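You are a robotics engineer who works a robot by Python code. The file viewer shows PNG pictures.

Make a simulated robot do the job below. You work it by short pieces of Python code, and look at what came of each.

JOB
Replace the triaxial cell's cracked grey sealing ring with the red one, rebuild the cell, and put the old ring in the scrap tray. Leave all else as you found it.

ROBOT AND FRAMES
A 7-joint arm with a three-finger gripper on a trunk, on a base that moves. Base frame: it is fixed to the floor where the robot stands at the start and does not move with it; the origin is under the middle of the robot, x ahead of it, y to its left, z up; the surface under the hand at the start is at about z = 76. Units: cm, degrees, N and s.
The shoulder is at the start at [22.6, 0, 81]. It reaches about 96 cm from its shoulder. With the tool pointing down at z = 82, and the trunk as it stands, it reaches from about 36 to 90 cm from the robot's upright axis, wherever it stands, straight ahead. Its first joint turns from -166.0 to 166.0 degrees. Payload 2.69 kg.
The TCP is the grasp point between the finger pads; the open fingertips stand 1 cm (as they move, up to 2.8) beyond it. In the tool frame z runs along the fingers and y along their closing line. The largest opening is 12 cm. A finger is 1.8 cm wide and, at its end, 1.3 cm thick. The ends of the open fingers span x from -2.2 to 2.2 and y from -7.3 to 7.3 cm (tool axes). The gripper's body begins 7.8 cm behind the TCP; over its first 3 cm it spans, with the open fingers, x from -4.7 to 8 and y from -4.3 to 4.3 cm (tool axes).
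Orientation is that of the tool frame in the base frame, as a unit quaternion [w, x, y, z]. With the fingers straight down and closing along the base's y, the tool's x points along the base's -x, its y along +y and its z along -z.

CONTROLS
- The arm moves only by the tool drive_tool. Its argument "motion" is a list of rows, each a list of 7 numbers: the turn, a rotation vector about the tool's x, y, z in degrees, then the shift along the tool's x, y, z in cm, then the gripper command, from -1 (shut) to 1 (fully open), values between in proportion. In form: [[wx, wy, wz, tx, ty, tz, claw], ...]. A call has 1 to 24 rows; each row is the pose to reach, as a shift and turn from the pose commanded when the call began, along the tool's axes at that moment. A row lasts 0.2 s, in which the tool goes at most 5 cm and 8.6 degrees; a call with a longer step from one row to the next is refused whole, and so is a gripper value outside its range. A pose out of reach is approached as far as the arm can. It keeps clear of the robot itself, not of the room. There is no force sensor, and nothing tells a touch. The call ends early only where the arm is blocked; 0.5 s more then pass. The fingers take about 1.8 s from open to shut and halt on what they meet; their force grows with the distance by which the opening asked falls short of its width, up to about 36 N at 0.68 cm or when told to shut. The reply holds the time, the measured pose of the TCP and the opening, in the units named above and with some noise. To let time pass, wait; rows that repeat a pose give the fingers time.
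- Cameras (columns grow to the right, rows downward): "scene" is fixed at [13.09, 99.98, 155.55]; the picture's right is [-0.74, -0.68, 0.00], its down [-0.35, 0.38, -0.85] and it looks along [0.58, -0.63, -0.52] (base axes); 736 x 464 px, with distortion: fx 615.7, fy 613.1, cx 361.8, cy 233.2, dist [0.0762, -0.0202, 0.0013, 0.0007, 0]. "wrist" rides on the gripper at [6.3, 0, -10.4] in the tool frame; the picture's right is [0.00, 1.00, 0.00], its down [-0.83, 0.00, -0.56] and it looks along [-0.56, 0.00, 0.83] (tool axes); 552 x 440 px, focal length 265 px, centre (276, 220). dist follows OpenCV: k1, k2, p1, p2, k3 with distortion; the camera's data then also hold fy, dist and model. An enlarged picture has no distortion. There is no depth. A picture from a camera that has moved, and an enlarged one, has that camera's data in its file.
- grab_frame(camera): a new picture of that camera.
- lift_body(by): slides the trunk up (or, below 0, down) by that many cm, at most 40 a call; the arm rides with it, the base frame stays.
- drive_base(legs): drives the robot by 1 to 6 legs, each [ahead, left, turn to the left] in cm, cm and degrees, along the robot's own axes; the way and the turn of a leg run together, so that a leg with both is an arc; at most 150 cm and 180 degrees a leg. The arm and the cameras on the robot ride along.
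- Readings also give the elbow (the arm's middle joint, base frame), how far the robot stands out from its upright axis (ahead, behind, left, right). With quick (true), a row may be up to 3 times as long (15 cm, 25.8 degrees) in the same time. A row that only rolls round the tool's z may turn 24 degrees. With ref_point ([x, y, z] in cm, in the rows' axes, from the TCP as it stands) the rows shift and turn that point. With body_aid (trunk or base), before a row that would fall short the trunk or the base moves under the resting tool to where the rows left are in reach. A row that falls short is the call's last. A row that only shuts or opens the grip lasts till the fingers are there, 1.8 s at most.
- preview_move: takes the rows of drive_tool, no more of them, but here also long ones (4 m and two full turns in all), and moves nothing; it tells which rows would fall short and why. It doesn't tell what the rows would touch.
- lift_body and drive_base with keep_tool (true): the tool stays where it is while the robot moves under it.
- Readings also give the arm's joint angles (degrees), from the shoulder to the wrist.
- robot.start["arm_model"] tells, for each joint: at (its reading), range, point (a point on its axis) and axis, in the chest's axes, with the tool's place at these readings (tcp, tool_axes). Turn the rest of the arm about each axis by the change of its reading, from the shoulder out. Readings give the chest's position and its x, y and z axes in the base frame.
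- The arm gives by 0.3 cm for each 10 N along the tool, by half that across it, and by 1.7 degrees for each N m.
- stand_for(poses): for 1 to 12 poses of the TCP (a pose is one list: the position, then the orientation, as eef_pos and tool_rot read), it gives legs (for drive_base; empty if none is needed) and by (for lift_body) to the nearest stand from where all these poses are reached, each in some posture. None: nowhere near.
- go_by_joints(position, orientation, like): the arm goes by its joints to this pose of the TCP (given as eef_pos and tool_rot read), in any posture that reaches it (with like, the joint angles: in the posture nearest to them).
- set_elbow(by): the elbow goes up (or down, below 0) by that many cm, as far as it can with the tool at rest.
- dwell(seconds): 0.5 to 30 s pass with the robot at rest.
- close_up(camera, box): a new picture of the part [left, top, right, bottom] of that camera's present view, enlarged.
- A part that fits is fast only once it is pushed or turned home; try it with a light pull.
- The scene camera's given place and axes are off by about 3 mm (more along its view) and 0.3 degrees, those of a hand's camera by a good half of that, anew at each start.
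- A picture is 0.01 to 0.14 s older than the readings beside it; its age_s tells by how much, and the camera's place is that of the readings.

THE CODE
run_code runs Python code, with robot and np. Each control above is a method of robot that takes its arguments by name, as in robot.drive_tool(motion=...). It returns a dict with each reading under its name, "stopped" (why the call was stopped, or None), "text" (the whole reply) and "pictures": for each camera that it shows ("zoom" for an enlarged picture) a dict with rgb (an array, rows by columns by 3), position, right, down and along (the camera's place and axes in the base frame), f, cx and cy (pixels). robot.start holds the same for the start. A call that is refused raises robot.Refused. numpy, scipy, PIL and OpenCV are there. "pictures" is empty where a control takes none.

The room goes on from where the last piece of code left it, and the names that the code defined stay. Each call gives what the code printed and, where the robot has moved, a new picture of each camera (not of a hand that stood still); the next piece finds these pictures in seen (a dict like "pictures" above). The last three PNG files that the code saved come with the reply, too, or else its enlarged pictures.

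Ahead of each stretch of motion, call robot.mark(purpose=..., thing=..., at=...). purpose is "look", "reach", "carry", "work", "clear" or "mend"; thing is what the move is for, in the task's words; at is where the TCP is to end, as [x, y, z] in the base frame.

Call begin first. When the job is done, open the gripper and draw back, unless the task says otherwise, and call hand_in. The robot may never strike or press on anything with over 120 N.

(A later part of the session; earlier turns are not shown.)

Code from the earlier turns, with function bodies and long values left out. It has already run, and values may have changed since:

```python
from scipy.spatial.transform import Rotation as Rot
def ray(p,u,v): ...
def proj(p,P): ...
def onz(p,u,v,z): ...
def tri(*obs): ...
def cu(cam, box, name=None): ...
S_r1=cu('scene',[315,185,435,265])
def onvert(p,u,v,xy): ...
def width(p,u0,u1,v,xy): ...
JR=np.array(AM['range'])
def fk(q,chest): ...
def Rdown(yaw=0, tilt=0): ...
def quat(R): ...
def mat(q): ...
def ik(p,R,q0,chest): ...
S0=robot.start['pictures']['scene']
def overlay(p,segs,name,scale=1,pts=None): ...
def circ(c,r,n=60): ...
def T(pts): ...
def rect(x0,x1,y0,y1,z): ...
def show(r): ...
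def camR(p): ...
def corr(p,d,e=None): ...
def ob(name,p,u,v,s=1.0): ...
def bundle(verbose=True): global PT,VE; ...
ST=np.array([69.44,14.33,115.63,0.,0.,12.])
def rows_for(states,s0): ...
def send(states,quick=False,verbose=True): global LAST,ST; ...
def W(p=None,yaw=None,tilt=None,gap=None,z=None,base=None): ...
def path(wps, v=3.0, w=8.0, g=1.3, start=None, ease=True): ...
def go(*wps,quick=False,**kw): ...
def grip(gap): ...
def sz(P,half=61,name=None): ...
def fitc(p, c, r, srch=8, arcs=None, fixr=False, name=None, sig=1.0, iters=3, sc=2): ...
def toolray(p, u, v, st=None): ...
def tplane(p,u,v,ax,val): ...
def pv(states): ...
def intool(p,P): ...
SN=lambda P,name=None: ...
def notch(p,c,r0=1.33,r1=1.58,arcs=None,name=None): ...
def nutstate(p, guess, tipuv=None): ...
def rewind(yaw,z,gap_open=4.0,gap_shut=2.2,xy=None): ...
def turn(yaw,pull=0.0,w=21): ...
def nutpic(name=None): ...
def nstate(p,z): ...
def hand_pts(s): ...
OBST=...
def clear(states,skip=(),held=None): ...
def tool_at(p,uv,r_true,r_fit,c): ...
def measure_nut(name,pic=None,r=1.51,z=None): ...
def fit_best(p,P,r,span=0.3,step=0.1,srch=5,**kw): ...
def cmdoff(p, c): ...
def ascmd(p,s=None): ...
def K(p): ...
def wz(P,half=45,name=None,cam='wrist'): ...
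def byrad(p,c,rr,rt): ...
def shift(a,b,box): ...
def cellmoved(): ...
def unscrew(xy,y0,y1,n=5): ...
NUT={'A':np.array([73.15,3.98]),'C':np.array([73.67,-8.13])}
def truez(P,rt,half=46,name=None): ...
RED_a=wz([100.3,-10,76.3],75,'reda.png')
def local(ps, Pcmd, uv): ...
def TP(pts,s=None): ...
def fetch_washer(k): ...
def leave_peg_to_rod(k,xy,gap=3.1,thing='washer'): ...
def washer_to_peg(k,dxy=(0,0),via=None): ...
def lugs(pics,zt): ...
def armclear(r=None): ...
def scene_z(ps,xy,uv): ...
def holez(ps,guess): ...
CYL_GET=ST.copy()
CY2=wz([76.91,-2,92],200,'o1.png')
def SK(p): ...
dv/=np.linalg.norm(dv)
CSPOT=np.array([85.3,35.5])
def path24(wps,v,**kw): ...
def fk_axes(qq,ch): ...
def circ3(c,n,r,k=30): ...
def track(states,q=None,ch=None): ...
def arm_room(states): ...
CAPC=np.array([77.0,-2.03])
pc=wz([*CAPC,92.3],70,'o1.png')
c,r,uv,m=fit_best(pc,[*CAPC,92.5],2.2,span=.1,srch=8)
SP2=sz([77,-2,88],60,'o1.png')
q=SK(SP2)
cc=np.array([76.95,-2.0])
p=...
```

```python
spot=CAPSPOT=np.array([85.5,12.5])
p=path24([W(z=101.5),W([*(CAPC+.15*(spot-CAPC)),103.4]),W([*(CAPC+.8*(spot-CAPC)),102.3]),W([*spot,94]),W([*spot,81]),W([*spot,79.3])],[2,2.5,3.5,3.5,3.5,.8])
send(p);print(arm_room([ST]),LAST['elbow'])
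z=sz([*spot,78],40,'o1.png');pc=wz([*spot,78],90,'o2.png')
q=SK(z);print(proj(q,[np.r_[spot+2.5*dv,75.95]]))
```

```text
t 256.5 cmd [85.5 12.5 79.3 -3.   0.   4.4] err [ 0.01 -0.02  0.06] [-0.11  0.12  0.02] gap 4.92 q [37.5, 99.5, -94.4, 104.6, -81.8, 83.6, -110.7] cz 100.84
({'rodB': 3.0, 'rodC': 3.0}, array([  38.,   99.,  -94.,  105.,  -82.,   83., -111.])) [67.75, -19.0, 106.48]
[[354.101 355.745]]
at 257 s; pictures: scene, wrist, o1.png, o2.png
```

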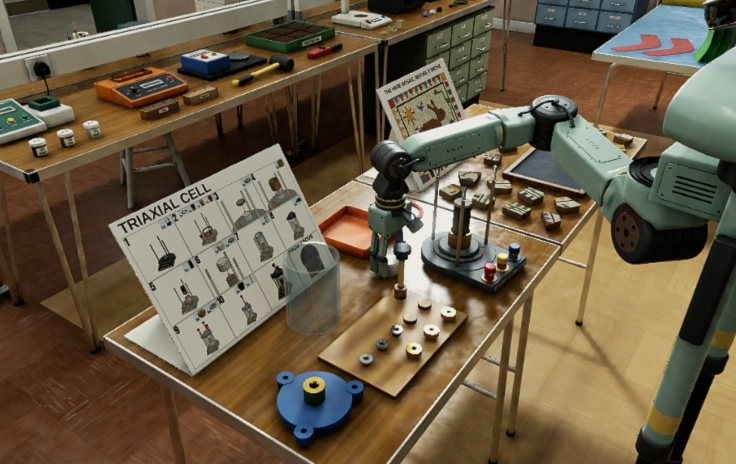

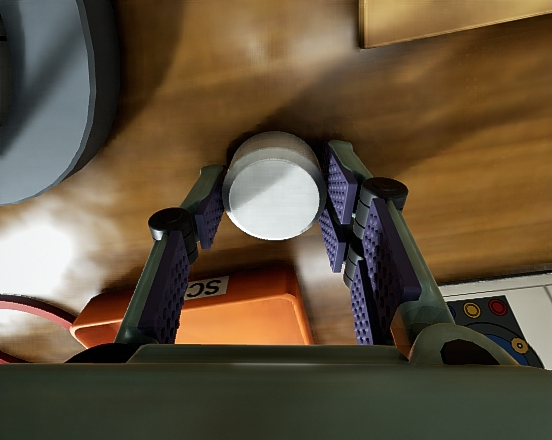

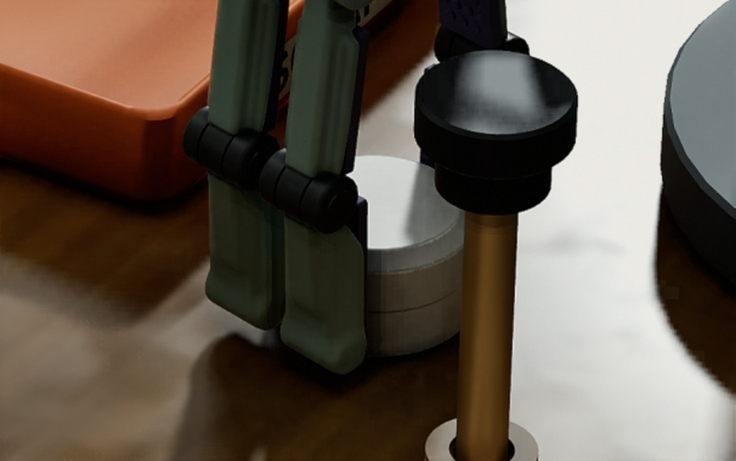

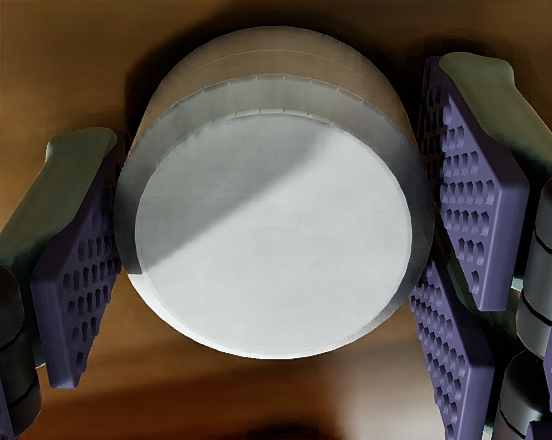

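```python
robot.mark(purpose='clear',thing='top cap of the specimen',at=[*spot,84])
grip(6.0);CAP_PUT=ST.copy();OBST['cap_t']=(*CAPSPOT,2.5,76,79.0)
SC=np.array([76.97,-2.04])
robot.mark(purpose='reach',thing='sample with its porous stone',at=[*SC,90.1])
p=path24([W(z=82.5),W(z=93),W([*(SC+.8*(spot-SC)),101.8],gap=5.5),W([*(SC+.15*(spot-SC)),102.8],gap=5.1),W([*SC,100.5],gap=5.1),W([*SC,94.8],gap=5.1)],[2,4,3.5,3.5,2.5,2.2]);print(len(p),clear(p[2:]),arm_room(p))
send(p)
ps=wz([*SC,90.5],60,'o1.png');c,r,uv,m=fit_best(ps,[*SC,90.8],1.8,span=.1,srch=10);print('stone',c,r,m)
SM0=wz([*SC,82],60,'o2.png')
```

```text
t 257.3 cmd [85.5 12.5 79.3 -3.   0.   6. ] err [ 0.01 -0.01  0.05] [-0.11  0.12  0.02] gap 5.94 q [37.5, 99.5, -94.4, 104.6, -81.8, 83.6, -110.7] cz 100.84
16 {'piston': 3.56, 'rodA': 1.78, 'rodB': 3.23, 'rodC': 2.22, 'spec': 1.14, 'cap_t': 2.48} ({'rodB': 3.4, 'rodC': 3.3}, array([  66.,  106.,  -71.,  118.,  -67.,   98., -120.]))
t 260.9 cmd [76.97 -2.04 94.8  -3.    0.    5.1 ] err [-0.08  0.04 -0.1 ] [-0.23  0.12  0.02] gap 5.16 q [65.2, 105.1, -71.1, 118.1, -67.6, 99.0, -119.8] cz 100.95
stone [77.042 -2.036 90.8  ] 1.8492895523228903 0.006648746210741852
at 261 s; pictures: scene, wrist, o1.png, o2.png
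```

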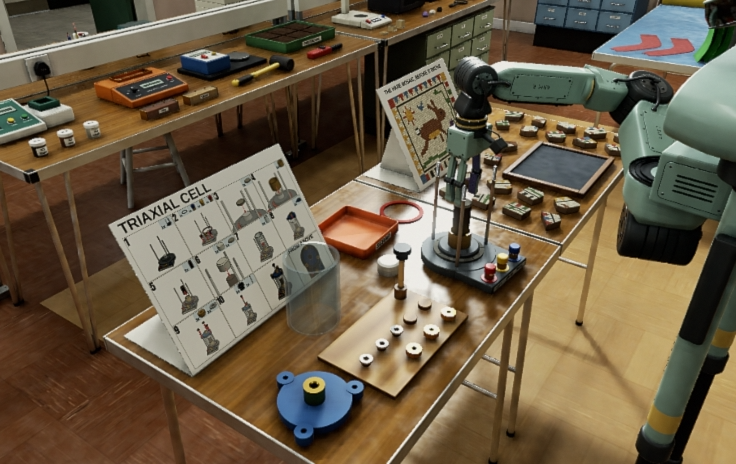

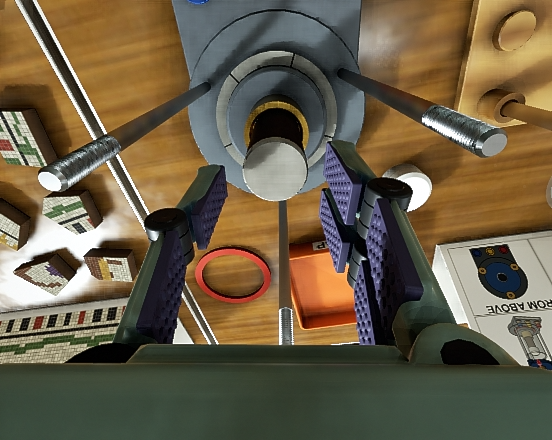

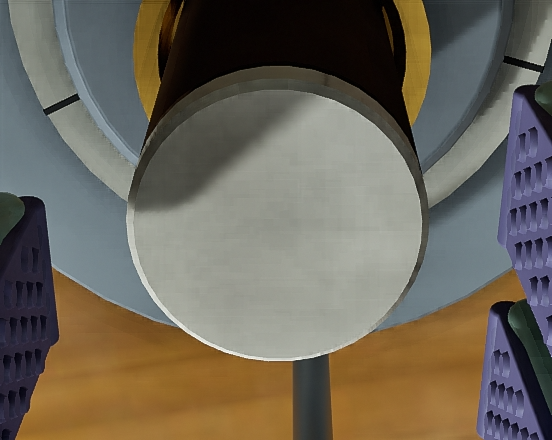

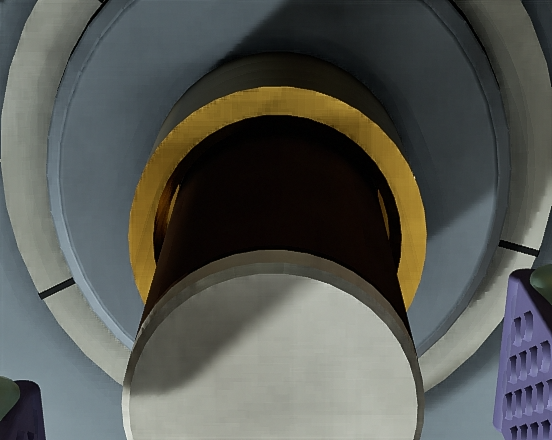

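```python
p=path([W([77.0,-2.04,90.1],gap=4.8)],v=1.5);print(clear(p))
send(p);grip(3.45);SAM_GET=ST.copy()
SM1=wz([77,-2,90.5],70,'o2.png')
robot.mark(purpose='carry',thing='sample with its porous stone',at=[86,21.5,83.3])
go(W(z=90.9),W(z=93.8),v=[.45,.9])
SP3=sz([77,-2,85],60,'o1.png');SM2=wz([77,-2,88],70,'o3.png')
```

```text
{'rodA': 1.6, 'rodB': 1.75, 'rodC': 1.63, 'spec': 0.43, 'sleeve': 3.58}
t 262.4 cmd [77.   -2.04 90.1  -3.    0.    4.8 ] err [-0.13  0.04  0.03] [-0.23  0.12  0.02] gap 4.85 q [65.5, 101.8, -76.2, 121.4, -72.7, 95.6, -118.9] cz 100.95
t 262.9 cmd [77.   -2.04 90.1  -3.    0.    3.45] err [-0.12  0.11 -0.05] [-0.23  0.01  0.02] gap 3.72 q [65.5, 101.9, -76.1, 121.3, -72.6, 95.6, -118.9] cz 100.95
t 264.6 cmd [77.   -2.04 93.8  -3.    0.    3.45] err [-0.06  0.04  0.05] [-0.23  0.01  0.02] gap 3.72 q [65.3, 104.3, -71.9, 118.8, -68.7, 98.5, -119.6] cz 100.95
at 265 s; pictures: scene, wrist, o2.png, o1.png, o3.png
```

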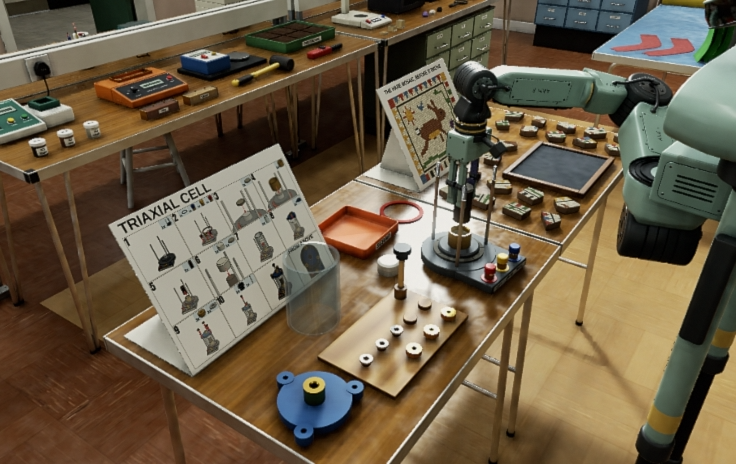

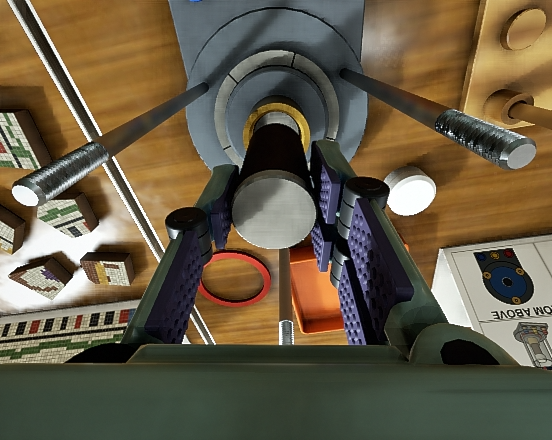

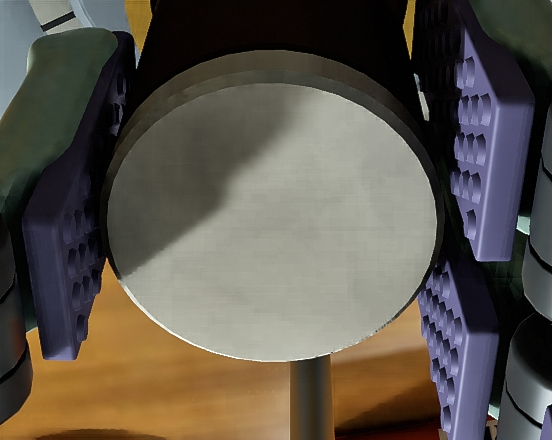

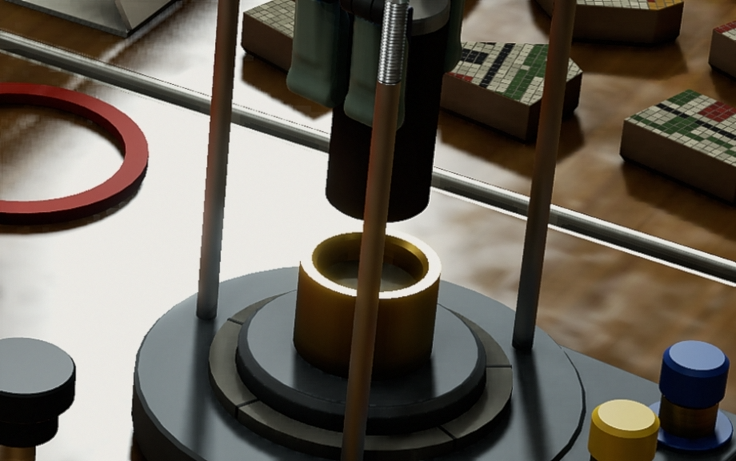

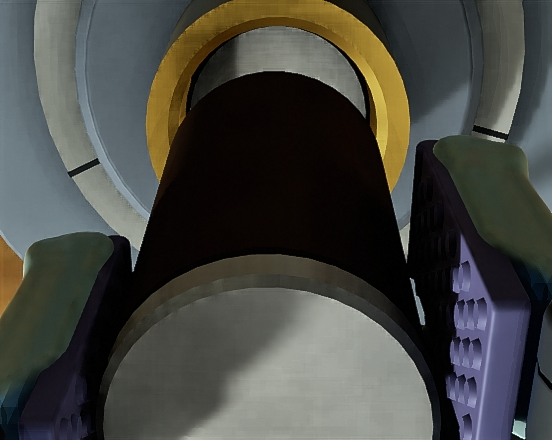

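```python
q=SK(SP3)
for z_ in (86.1,86.3,86.5): print(z_,fitc(SM2,[77,-2.03,z_],1.88,srch=8,arcs=[(125,235)],fixr=True)[:2],fitc(q,[77,-2.03,z_],1.88,srch=6,arcs=[(50,105),(135,200)],fixr=True)[:2])
SLV=fit_best(SM2,[76.95,-2.0,83.7],2.6,span=.2,srch=6,arcs=[(80,280)]);print('sleeve',SLV,fitc(q,[76.95,-2.0,83.7],2.6,srch=5)[:2])
print('stone in hand',fit_best(SM1,[77.0,-2.04,90.85],1.82,span=.1,srch=8))
OBST.pop('spec')
SSPOT=np.array([86.0,21.5])
p=path24([W([77.6,-.8,96]),W([80.8,6,96.5]),W([85.3,18.5,92.5]),W([*SSPOT,87]),W([*SSPOT,84.2]),W([*SSPOT,83.5])],[1.5,2.6,3,2.5,1.8,.5]);print(len(p),clear(p,held=(1.95,-.8,7.55)),arm_room(p))
```

```text
86.1 (array([76.992, -2.026, 86.1  ]), np.float64(1.8800102173794748)) (array([77.186, -2.393, 86.1  ]), np.float64(1.8799482299825625))
86.3 (array([76.946, -2.021, 86.3  ]), np.float64(1.8800068622027843)) (array([77.003, -2.102, 86.3  ]), np.float64(1.8799397232952315))
86.5 (array([76.899, -2.019, 86.5  ]), np.float64(1.880002213418356)) (array([76.822, -1.811, 86.5  ]), np.float64(1.8799339974187022))
sleeve (array([76.896, -1.967, 83.7  ]), np.float64(2.586083318435056), array([277.424, 133.26 ]), np.float64(0.0043438918639813195)) (array([76.83 , -1.799, 83.7  ]), np.float64(2.6118890381349495))
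stone in hand (array([76.98 , -2.058, 90.85 ]), np.float64(1.8218370715838161), array([270.985, 234.579]), np.float64(0.004932656487084741))
17 {'piston': 2.0, 'rodA': 2.12, 'rodB': 3.26, 'rodC': 2.95, 'sleeve': 3.19, 'cap_t': 3.78} ({'rodC': 4.1}, array([  25.,  102.,  -92.,   96.,  -78.,   87., -106.]))
at 265 s; pictures: none, as the robot has not moved
```

```python
p=path24([W([77.6,-.8,96]),W([80.8,6,96.5]),W([85.3,18.5,92.5]),W([*SSPOT,87]),W([*SSPOT,84.2]),W([*SSPOT,83.42])],[1.5,2.6,3,2.5,1.8,.5])
send(p)
z=sz([*SSPOT,80],45,'o1.png');q=SK(z);c,r,uv,m=fitc(q,[86,21.5,75.97],1.88,srch=8,arcs=[(50,200)],fixr=True);print(c,onvert(q,*uv,[85.93,21.52]))
SM3=wz([*SSPOT,84],70,'o2.png');print('stone',fit_best(SM3,[85.98,21.48,84.17],1.82,span=.1,srch=8))
RG0=sz([77,-2,80],50,'o3.png')
```

```text
t 268.3 cmd [86.   21.5  83.42 -3.    0.    3.45] err [-0.09 -0.01  0.07] [-0.   -0.11 -0.21] gap 3.72 q [24.6, 102.1, -92.0, 96.4, -78.3, 86.6, -105.7] cz 100.92
[85.712 21.796 75.97 ] [85.95  21.539 75.71 ]
stone (array([85.982, 21.485, 84.17 ]), np.float64(1.8218106806460244), array([275.214, 226.82 ]), np.float64(0.0052765268178474045))
at 268 s; pictures: scene, wrist, o1.png, o2.png, o3.png
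```

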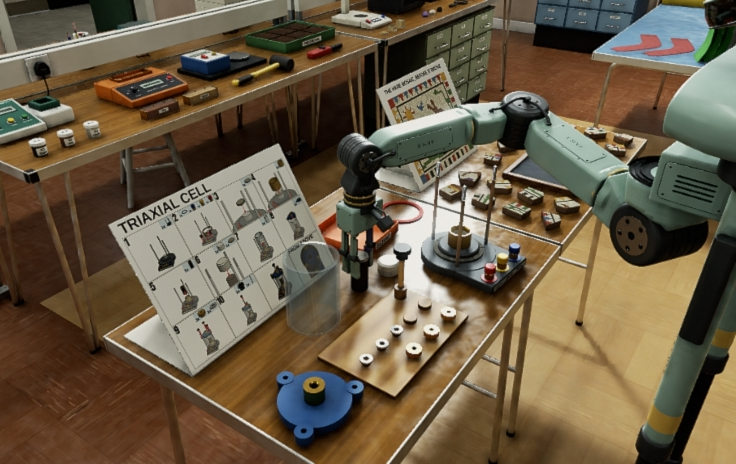

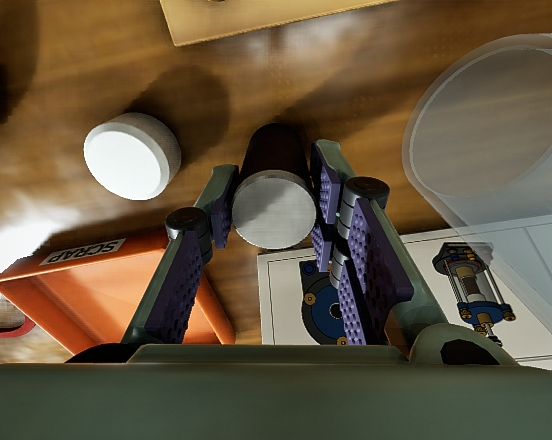

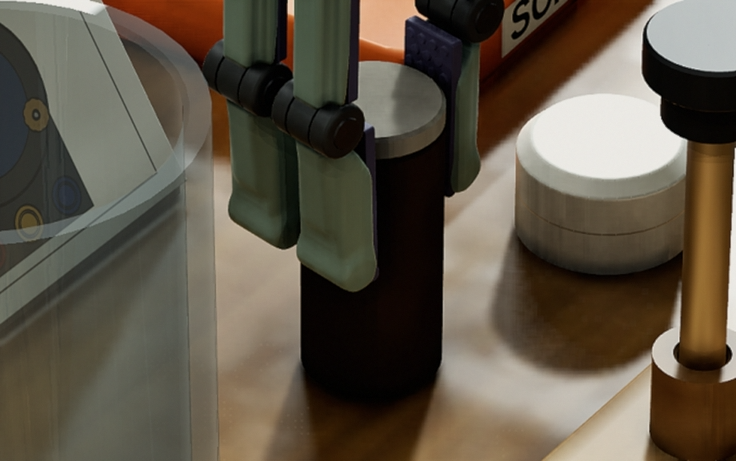

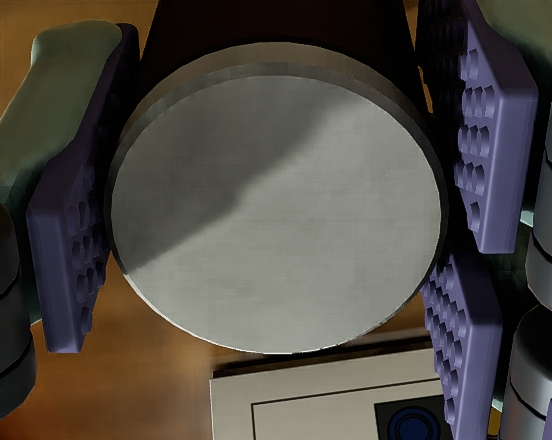

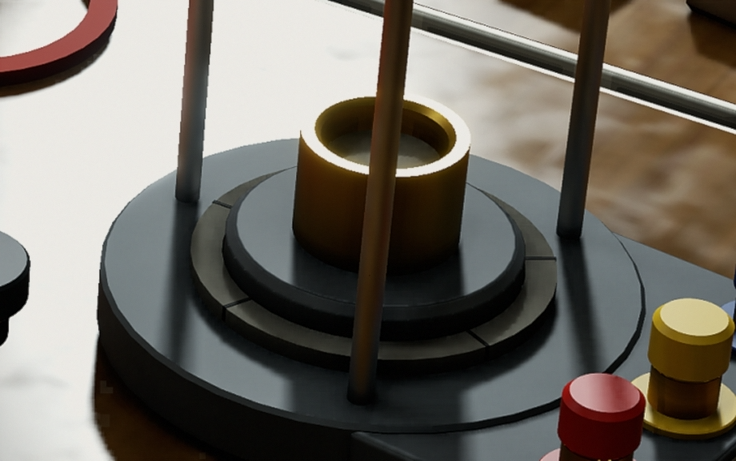

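```python
robot.mark(purpose='clear',thing='sample with its porous stone',at=[*SSPOT,89])
grip(4.9);SAM_PUT=ST.copy();OBST['sam_t']=(*SSPOT,1.95,76,84.2)
def hand_pts(s):
    g=s[5];ext=2.84-(5-np.sqrt(25-(g/2-2.15)**2));P=[]
    def box(x0,x1,y0,y1,z0,z1,st=.7):
        a=[np.linspace(u,v,max(2,int(abs(v-u)/st)+2)) for u,v in((x0,x1),(y0,y1),(z0,z1))]
        P.append(np.stack(np.meshgrid(*a),-1).reshape(-1,3))
    for sg,hx in((1,2.2),(-1,.9)):
        box(-hx,hx,sg*g/2,sg*(g/2+1.4),ext,ext-4.2);box(-hx-.15,hx+.15,sg*g/2,sg*(g/2+2.1),ext-4.2,ext-6.5)
        for t in np.linspace(0,1,7):
            y=(g/2+1.1)*(1-t)+3.0*t;z=(ext-5.5)*(1-t)-8.6*t;box(-hx,hx,sg*(y-1),sg*(y+1),z-.4,z+.4)
    box(-4.7,2.9,-4.3,4.3,-7.8,-14,1.);box(2.9,8.5,-1.8,1.8,-8,-14,1.)
    for z in np.arange(-14,-28,-1.):
        P.append(circ([0,0,z],4.3 if z>-19 else 5.3,30))
    return np.vstack(P)@Rdown(s[3],s[4]).T+s[:3]
RC=np.array([76.95,-2.02])
robot.mark(purpose='reach',thing='cracked grey sealing ring',at=[*RC,79.9])
p=path24([W(z=88.5),W([84.5,18,97],gap=7),W([80,5,102.8],gap=11),W([77.1,-1.6,102],gap=12),W([*RC,99],gap=12),W([*RC,84],gap=12)],[2,3.5,4,3.5,2,2.6]);print(len(p),clear(p[3:]),arm_room(p))
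print('final',clear([W([*RC,79.85],gap=12)]),arm_room(p+[W([*RC,79.85],gap=12)]))
assert min(clear(p[3:]).values())>0.9
send(p)
RG1=wz([*RC,79],110,'o1.png');RG2=sz([77,-2,81],60,'o2.png');RG3=sz([76,-4,99],70,'o3.png')
```

```text
t 269.1 cmd [86.   21.5  83.42 -3.    0.    4.9 ] err [-0.08  0.02  0.07] [-0.   -0.11 -0.21] gap 4.87 q [24.6, 102.1, -92.1, 96.4, -78.3, 86.6, -105.7] cz 100.92
20 {'rodA': 1.44, 'rodB': 1.8, 'rodC': 1.63, 'sleeve': 3.34, 'sam_t': 3.39} ({'rodC': 4.4}, array([  66.,   97.,  -83.,  124.,  -80.,   92., -118.]))
final {'rodA': 1.44, 'rodB': 1.37, 'rodC': 1.48, 'base': 0.32, 'sleeve': 2.62} ({'rodC': 1.0}, array([  66.,   94.,  -88.,  125.,  -86.,   89., -118.]))
t 273.5 cmd [76.95 -2.02 84.   -3.    0.   12.  ] err [ 0.1  -0.05  0.1 ] [ 0.11 -0.    0.02] gap 11.94 q [65.6, 96.2, -82.5, 124.2, -80.7, 92.7, -117.8] cz 100.93
at 274 s; pictures: scene, wrist, o1.png, o2.png, o3.png
```

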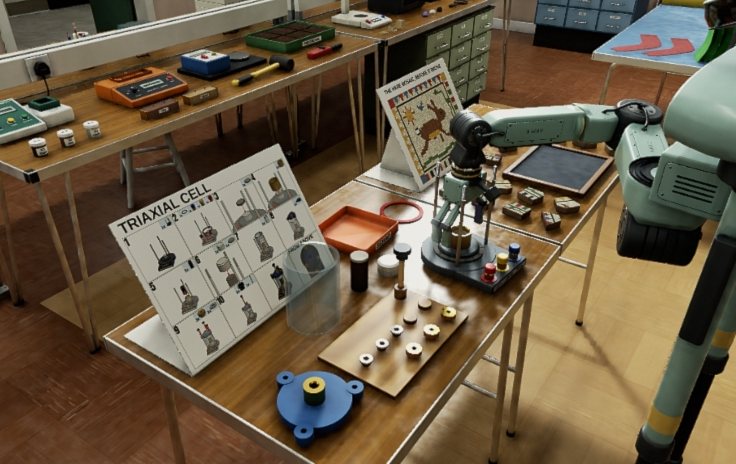

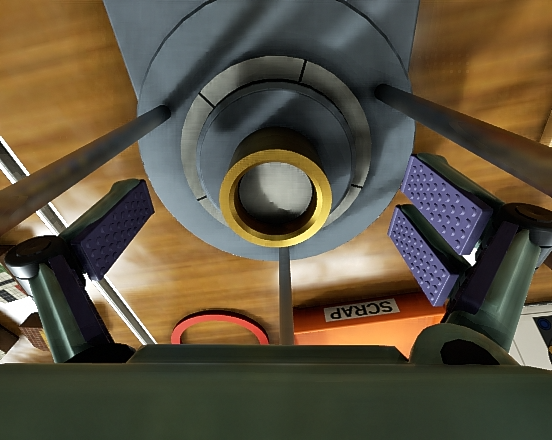

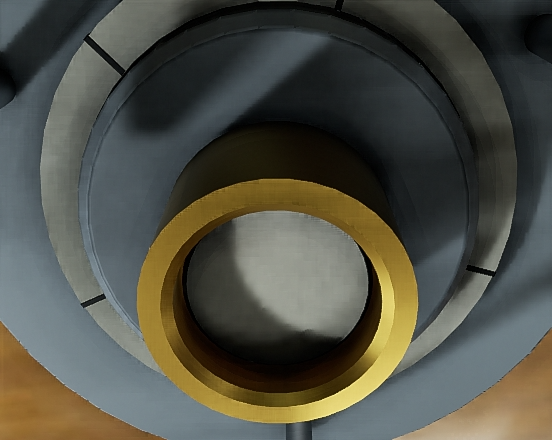

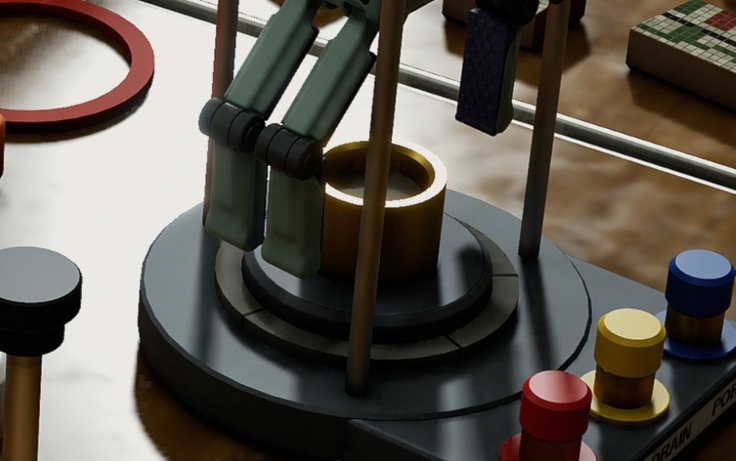

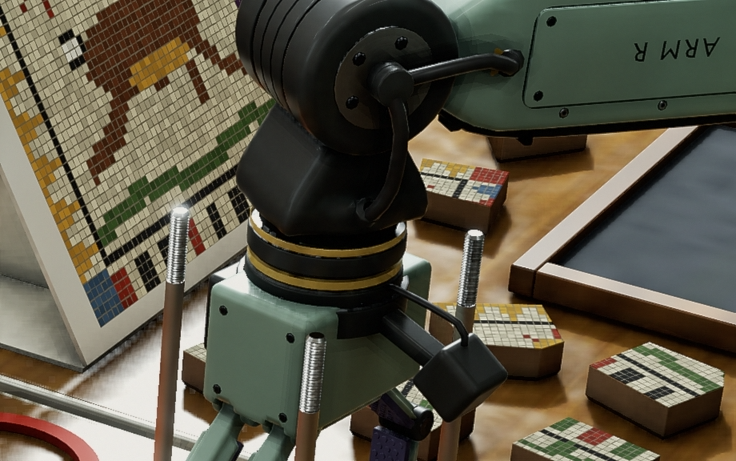

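```python
RG1b=ascmd(cu('wrist',[150,40,400,240]));q=SK(RG0)
for z_ in (78.8,78.95,79.1):
    a=fitc(RG1b,[*RC,z_],5.7,srch=8,arcs=[(45,315)]);b=fitc(q,[*RC,z_],5.7,srch=6,arcs=[(-10,30),(200,270)]);print(z_,a[0],a[1].round(3),a[3].round(4),'|',b[0],b[1].round(3))
a=fitc(RG1b,[*RC,78.95],5.7,srch=8,arcs=[(45,315)])
for z_ in (80.0,):print('boss top',fitc(RG1b,[*RC,z_],4.3,srch=4,arcs=[(60,300)])[:2])
print('ring inner',fitc(RG1b,[*a[0][:2],78.95],4.72,srch=4,arcs=[(120,240)])[:2])
for z_ in (83.7,83.85): print('sleeve',fitc(RG1b,[*RC,z_],2.6,srch=8,arcs=[(70,290)])[:2],fitc(q,[*RC,z_],2.6,srch=6)[:2])
q['rgb']=np.clip((RG0['rgb']/255)**0.55*255,0,255).astype(np.uint8)
overlay(q,[circ([*a[0][:2],78.95],a[1]),(circ([*a[0][:2],78.45],a[1]),(255,0,0))]+[(circ([*NUT[k],78.45],.4),(0,255,255)) for k in 'ABC'],'o1.png',2)
# fingertips at 11.94 (now) and 10.7 (on the cylinder)
Ff=ascmd(cu('wrist',[375,140,467,213]));g=11.94/2;Ff['rgb']=np.clip((Ff['rgb']/255)**0.7*255,0,255).astype(np.uint8)
overlay(Ff,[(TP([[2.2,g,e-1],[2.2,g,e],[.4,g,e],[.4,g,e-1]]),c_) for e,c_ in((1.0,(0,255,0)),(1.2,(255,0,0)))],'o2.png',2)
g=10.7/2;overlay(CY2,[(TP([[2.2,g,e-1],[2.2,g,e],[.4,g,e],[.4,g,e-1]],CYL_GET),c_) for e,c_ in((1.65,(0,255,0)),)]+[(TP([[.9,-g,.65],[.9,-g,1.65],[-.9,-g,1.65],[-.9,-g,.65]],CYL_GET),(0,255,0))],'o3.png',3)
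```

```text
78.8 [77.015 -1.979 78.8  ] 5.816 0.0057 | [77.039 -2.224 78.8  ] 5.711
78.95 [76.954 -1.975 78.95 ] 5.76 0.0054 | [76.915 -2.025 78.95 ] 5.699
79.1 [76.893 -1.972 79.1  ] 5.704 0.0055 | [76.789 -1.824 79.1  ] 5.688
boss top (array([76.966, -2.001, 80.   ]), np.float64(4.375131284236804))
ring inner (array([76.894, -2.   , 78.95 ]), np.float64(4.7106021259944635))
sleeve (array([76.903, -1.972, 83.7  ]), np.float64(2.6042322355533134)) (array([76.826, -1.818, 83.7  ]), np.float64(2.6097703650477433))
sleeve (array([76.815, -1.967, 83.85 ]), np.float64(2.5677828023190954)) (array([76.973, -1.927, 83.85 ]), np.float64(2.5348644663956104))
at 274 s; pictures: o1.png, o2.png, o3.png
```

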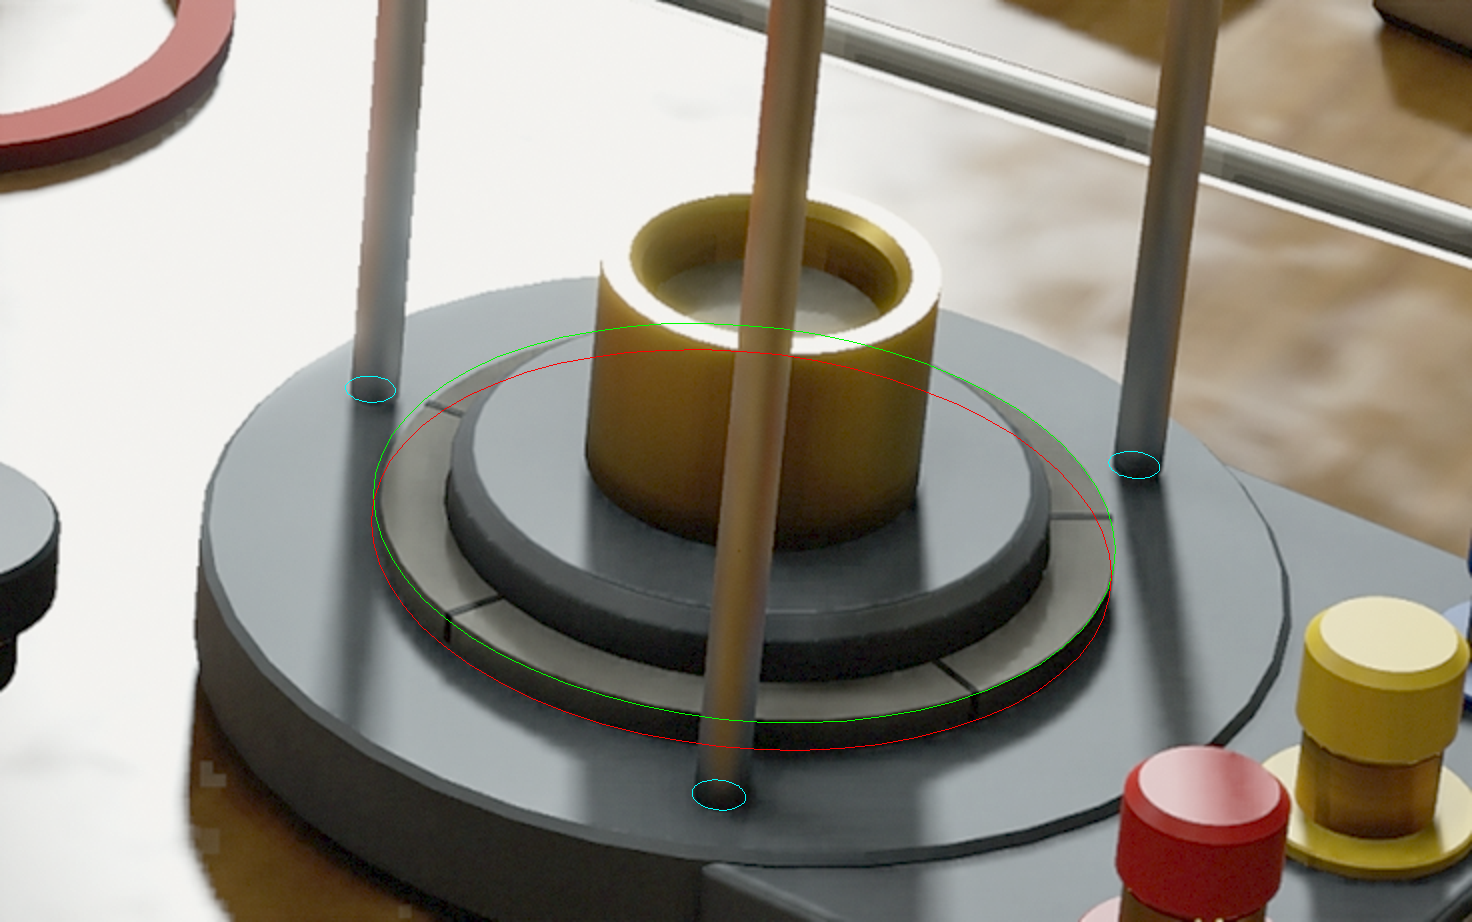

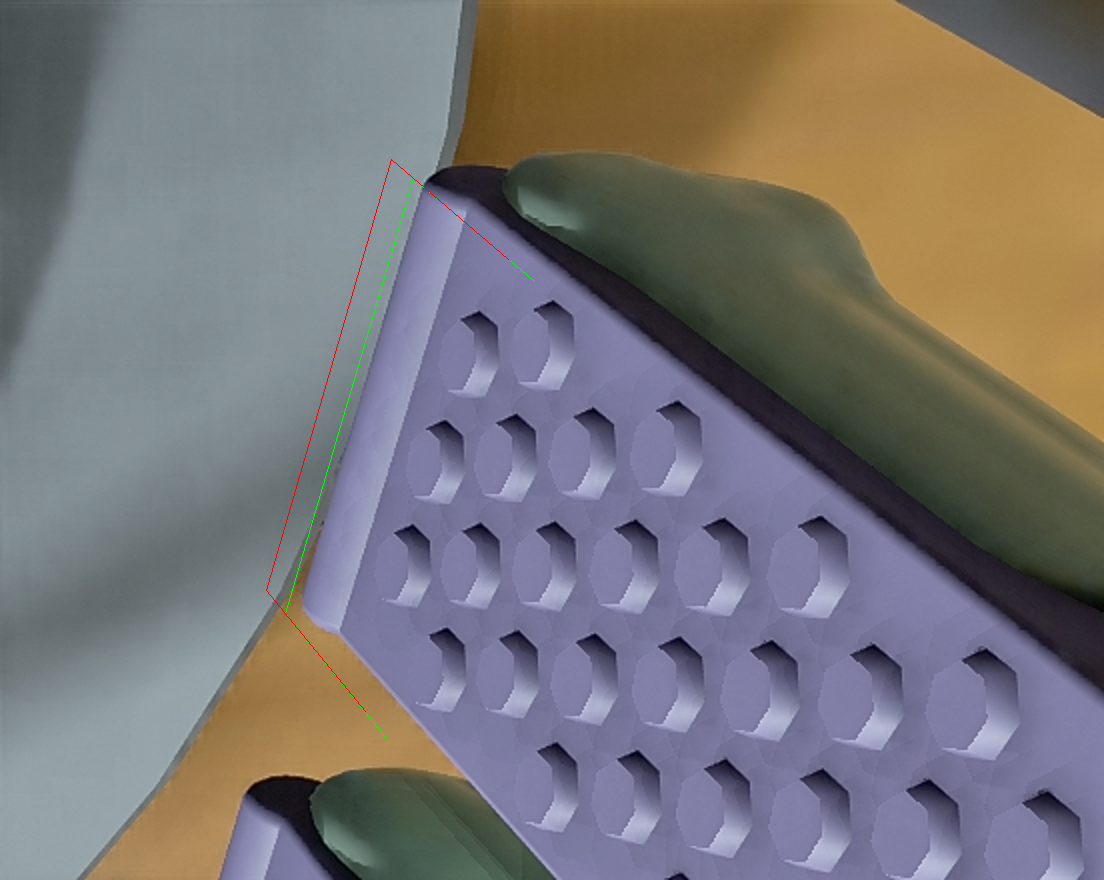

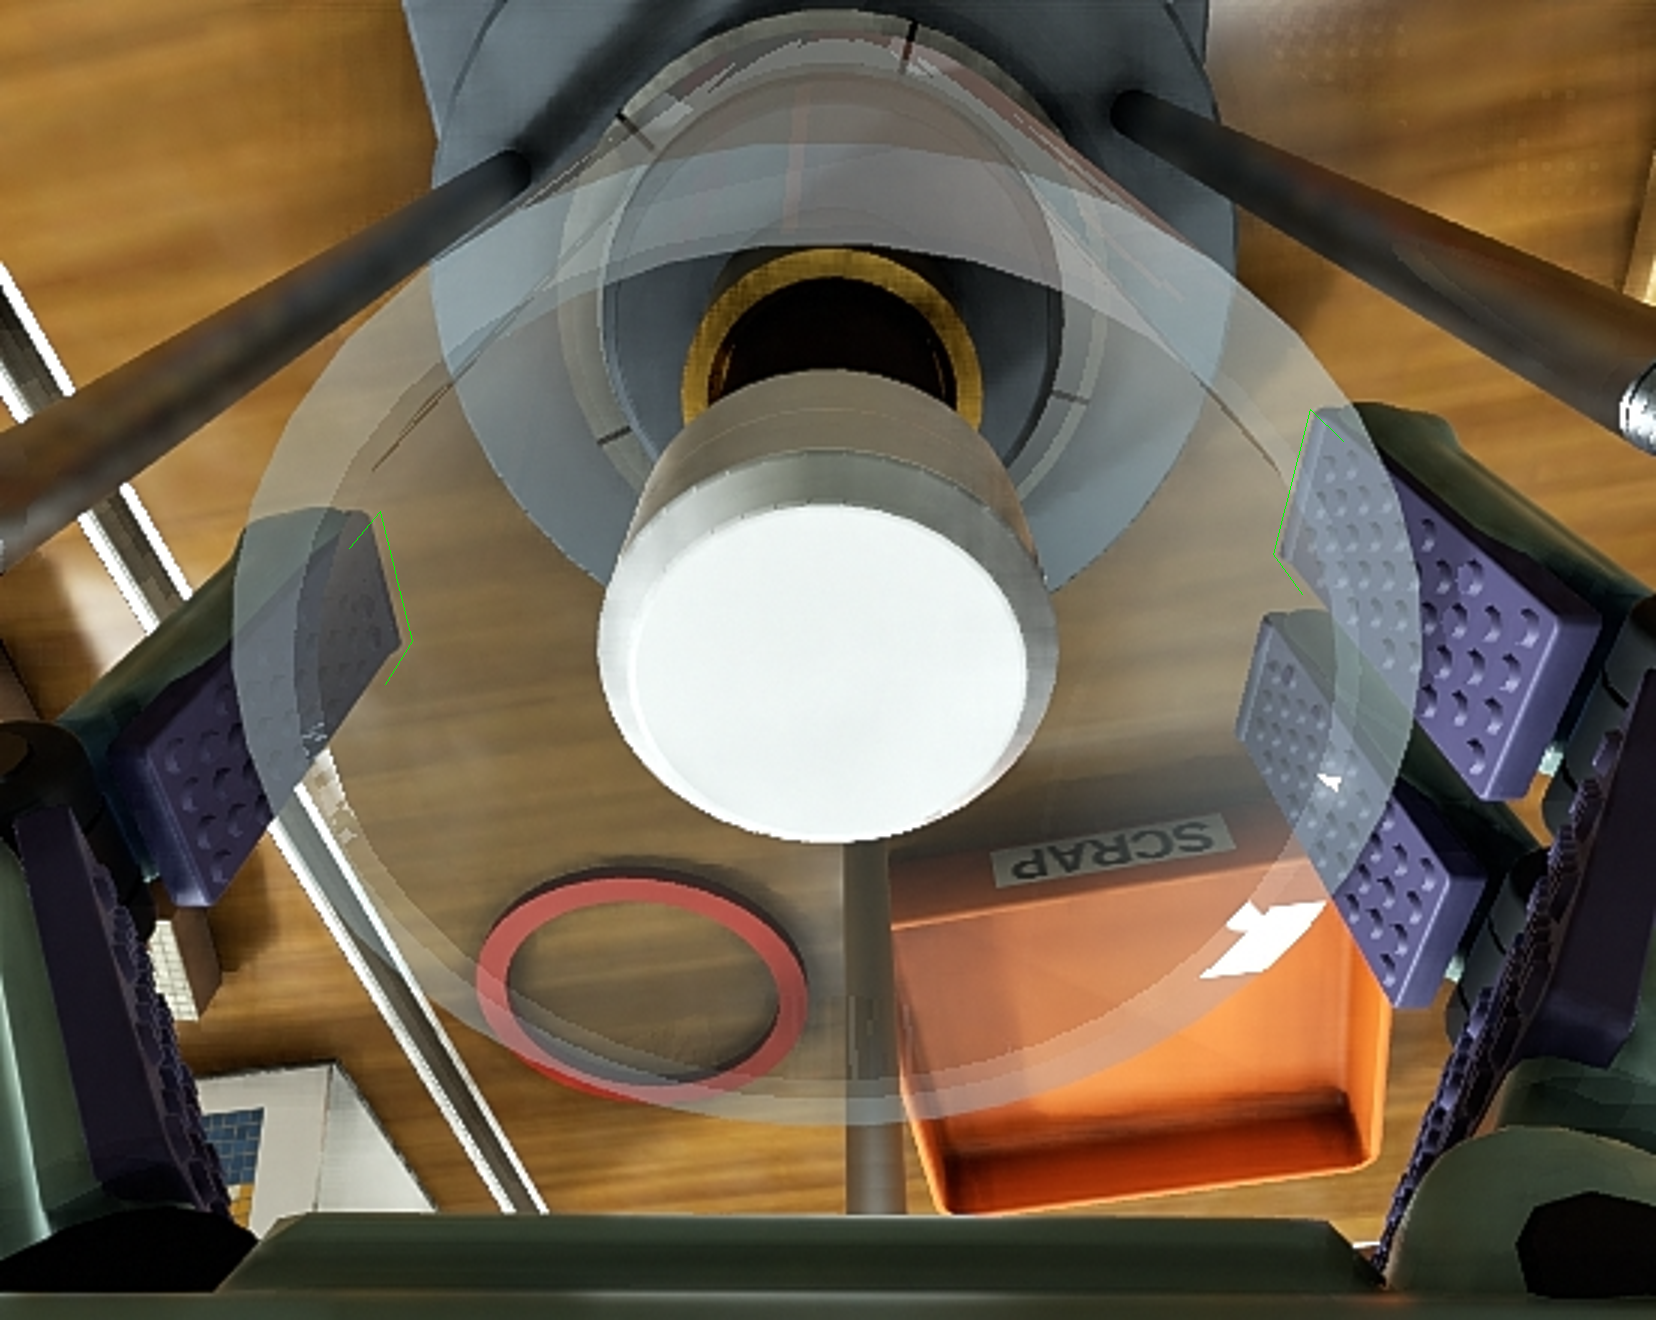

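```python
go(W([76.90,-1.97,81.5]),W([76.90,-1.97,79.88]),v=[1.3,.7])
RG4=sz([77,-2,80],50,'o1.png')
r=grip(10.85);RING_GET=ST.copy()
RG5=sz([77,-2,80],50,'o2.png');RG5w=ascmd(cu('wrist',[110,50,440,300],'o3.png'))
```

```text
t 275.1 cmd [76.9  -1.97 79.88 -3.    0.   12.  ] err [-0.15  0.    0.  ] [ 0.11 -0.12  0.02] gap 11.94 q [65.6, 93.7, -87.6, 125.2, -85.7, 89.8, -117.3] cz 100.93
t 276.2 cmd [76.9  -1.97 79.88 -3.    0.   10.85] err [-0.15  0.    0.01] [ 0.11 -0.12  0.02] gap 11.36 q [65.6, 93.7, -87.6, 125.2, -85.7, 89.8, -117.3] cz 100.93
at 276 s; pictures: scene, wrist, o1.png, o2.png, o3.png
```

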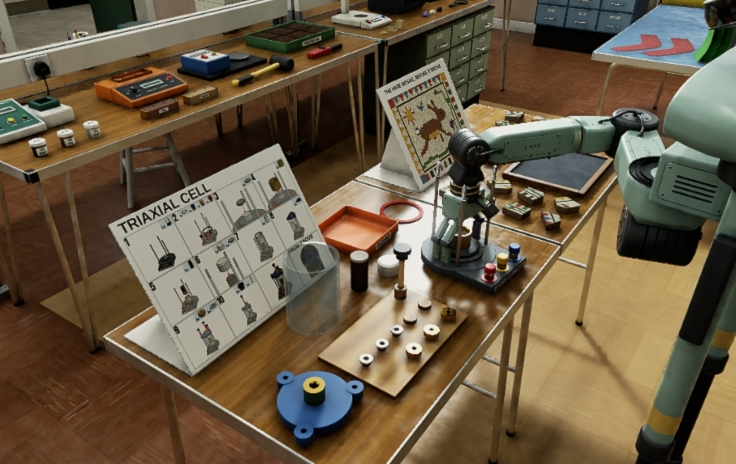

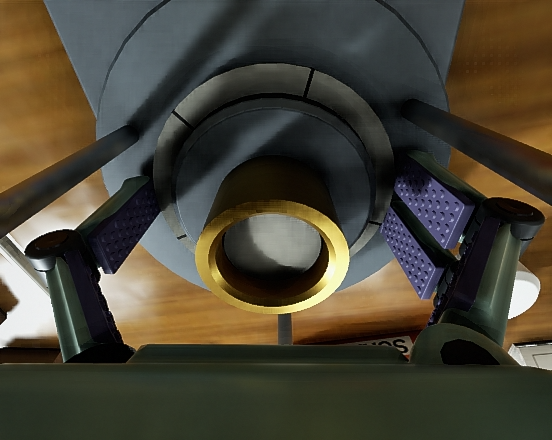

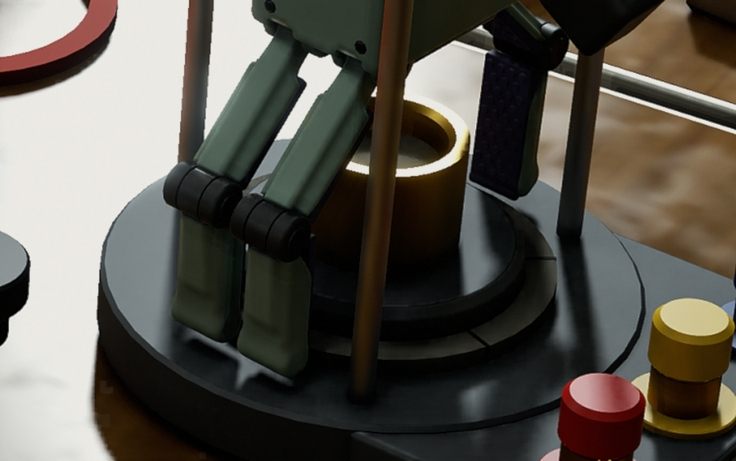

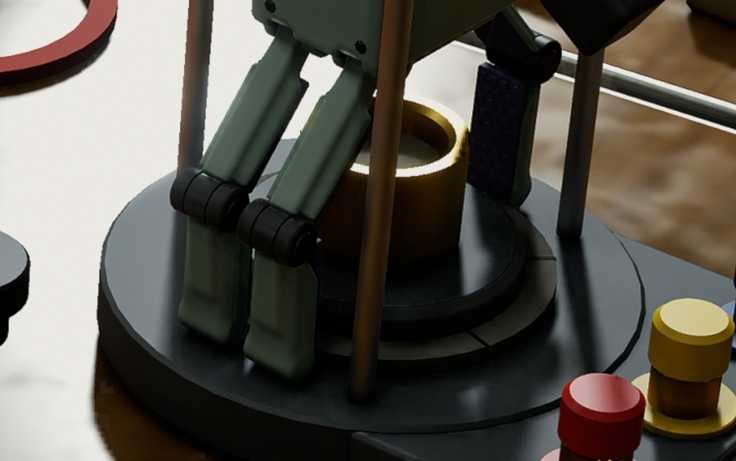

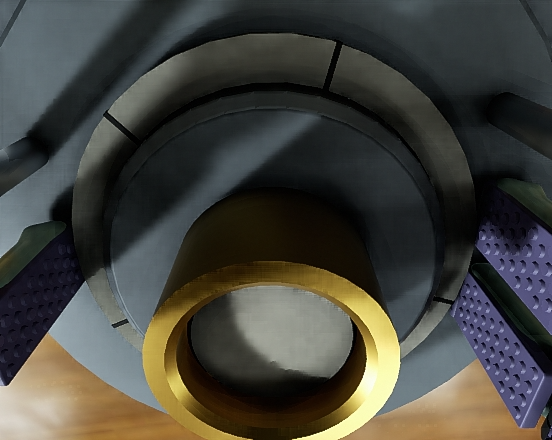

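```python
TRAYC=np.array([101.2,6.3])
robot.mark(purpose='carry',thing='cracked grey sealing ring',at=[*TRAYC,77.9])
go(W(z=80.7),W(z=83.0),v=[.4,.8])
RG6=sz([77,-2,81],55,'o1.png');RG6w=ascmd(cu('wrist',[110,40,440,303],'o2.png'))
# tray rim corners
TZ=sz([101,6,78],55,'o3.png')
```

```text
t 277.9 cmd [76.9  -1.97 83.   -3.    0.   10.85] err [-0.03  0.1   0.11] [ 0.11 -0.12  0.02] gap 11.36 q [65.4, 95.8, -83.7, 124.5, -81.7, 91.8, -117.5] cz 100.93
at 278 s; pictures: scene, wrist, o1.png, o2.png, o3.png
```

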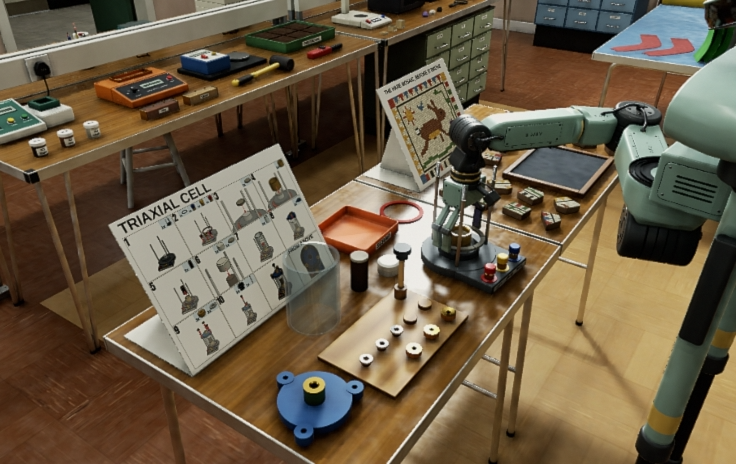

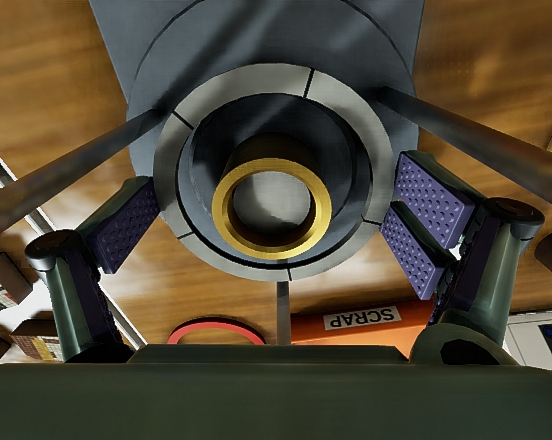

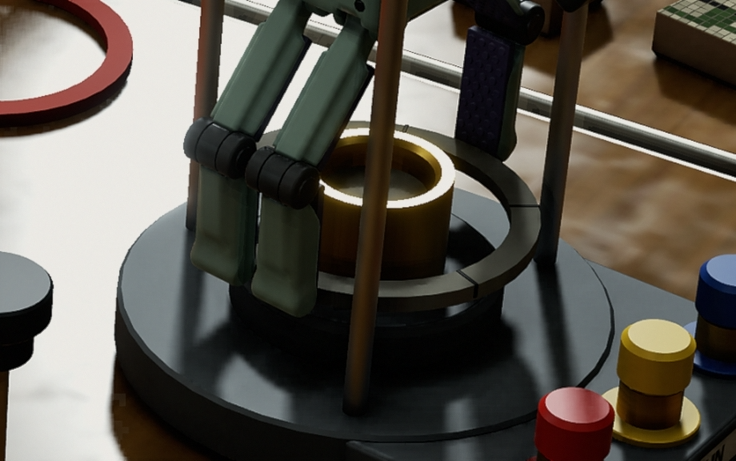

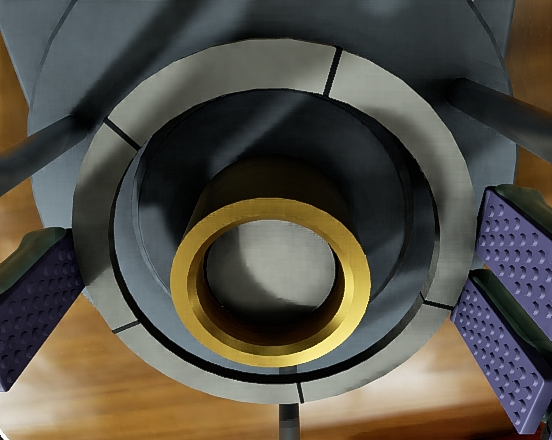

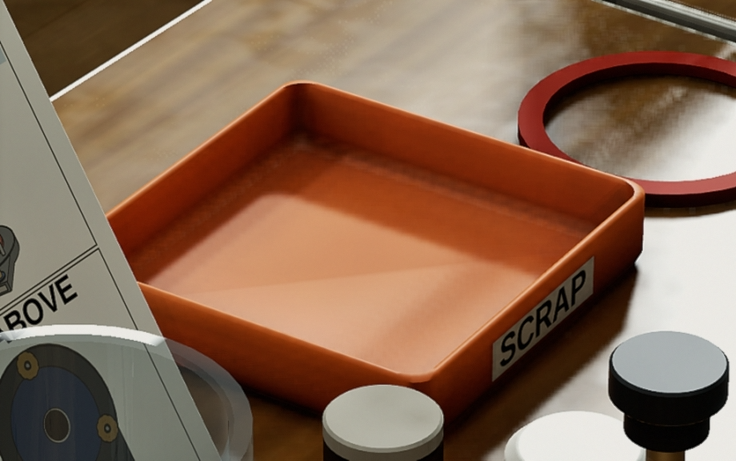

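```python
q=SK(TZ)
c1=onz(q,640,192,79);print('corner',c1,'foot',onvert(q,634,263,c1[:2]))
for zt in (78.9,79.1):
    cs=[onz(q,*uv,zt) for uv in [(300,78),(650,186),(422,384)]];print(cs,(cs[0]+cs[2])/2,np.linalg.norm(cs[0]-cs[1]),np.linalg.norm(cs[1]-cs[2]),np.degrees(np.arctan2(*(cs[0]-cs[1])[1::-1])))
for z_ in (76.4,76.55,76.7):
    a=fitc(RED_a,[100.4,-10.1,z_],5.7,srch=14,iters=4);b=fitc(SK(S_r1),[100.4,-10.1,z_],5.7,srch=8,arcs=[(-100,30)],iters=4);print(z_,a[0],a[1].round(3),a[3].round(4),b[0],b[1].round(3))
print('ring in hand',fitc(RG6w,[76.9,-1.97,82.15],5.7,srch=6)[:2])
ib=[onz(SK(S0),335,266,76)];print('instr foot',ib)
TRAYC=np.array([101.35,6.4])
p=path24([W(z=100.3),W([78.5,-1.3,102.6],yaw=-4),W([90,2.8,102.3],yaw=-20),W([100,6,94],yaw=-33),W([*TRAYC,87],yaw=-34),W([*TRAYC,82.5],yaw=-34)],[2.8,2,3.5,3.5,3,2]);print(len(p),clear(p,held=(5.7,.75,1.35),skip=['sleeve','base']),arm_room(p),arm_room(p+path([W([*TRAYC,77.7],yaw=-34)],start=p[-1])))
print(pv(p[::2]+[W([*TRAYC,77.7],yaw=-34)]))
```

```text
corner [94.362 -1.405 79.   ] foot [94.456 -1.33  75.937]
[array([109.622,   0.73 ,  78.9  ]), array([94.478, -2.124, 78.9  ]), array([91.647, 13.435, 78.9  ])] [100.634   7.083  78.9  ] 15.411233137524636 15.815164570712977 10.673282408182848
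[array([109.37,   0.99,  79.1 ]), array([94.265, -1.857, 79.1  ]), array([91.441, 13.662, 79.1  ])] [100.405   7.326  79.1  ] 15.370903563757832 15.773777950933951 10.673282408182883
76.4 [100.194  -9.628  76.4  ] 5.724 0.0086 [100.03   -9.727  76.4  ] 5.689
76.55 [100.115  -9.618  76.55 ] 5.701 0.0087 [99.864 -9.517 76.55 ] 5.679
76.7 [100.035  -9.608  76.7  ] 5.677 0.0087 [ 99.769 -10.475  76.7  ] 5.992
ring in hand (array([76.899, -2.012, 82.15 ]), np.float64(5.680796837534514))
instr foot [array([95.282, 19.538, 76.   ])]
22 {'rodA': 1.18, 'rodB': 0.91, 'rodC': 0.98, 'tray1': 3.14, 'tray2': 1.95} ({'rodB': 4.8, 'rodC': 3.0}, array([  27.,   98.,  -95.,   66.,  -81.,   89., -108.])) ({'rodB': 1.9, 'rodC': 1.4}, array([  27.,   95.,  -97.,   66.,  -83.,   86., -107.]))
every row is in reach
at 278 s; pictures: scene, wrist
```

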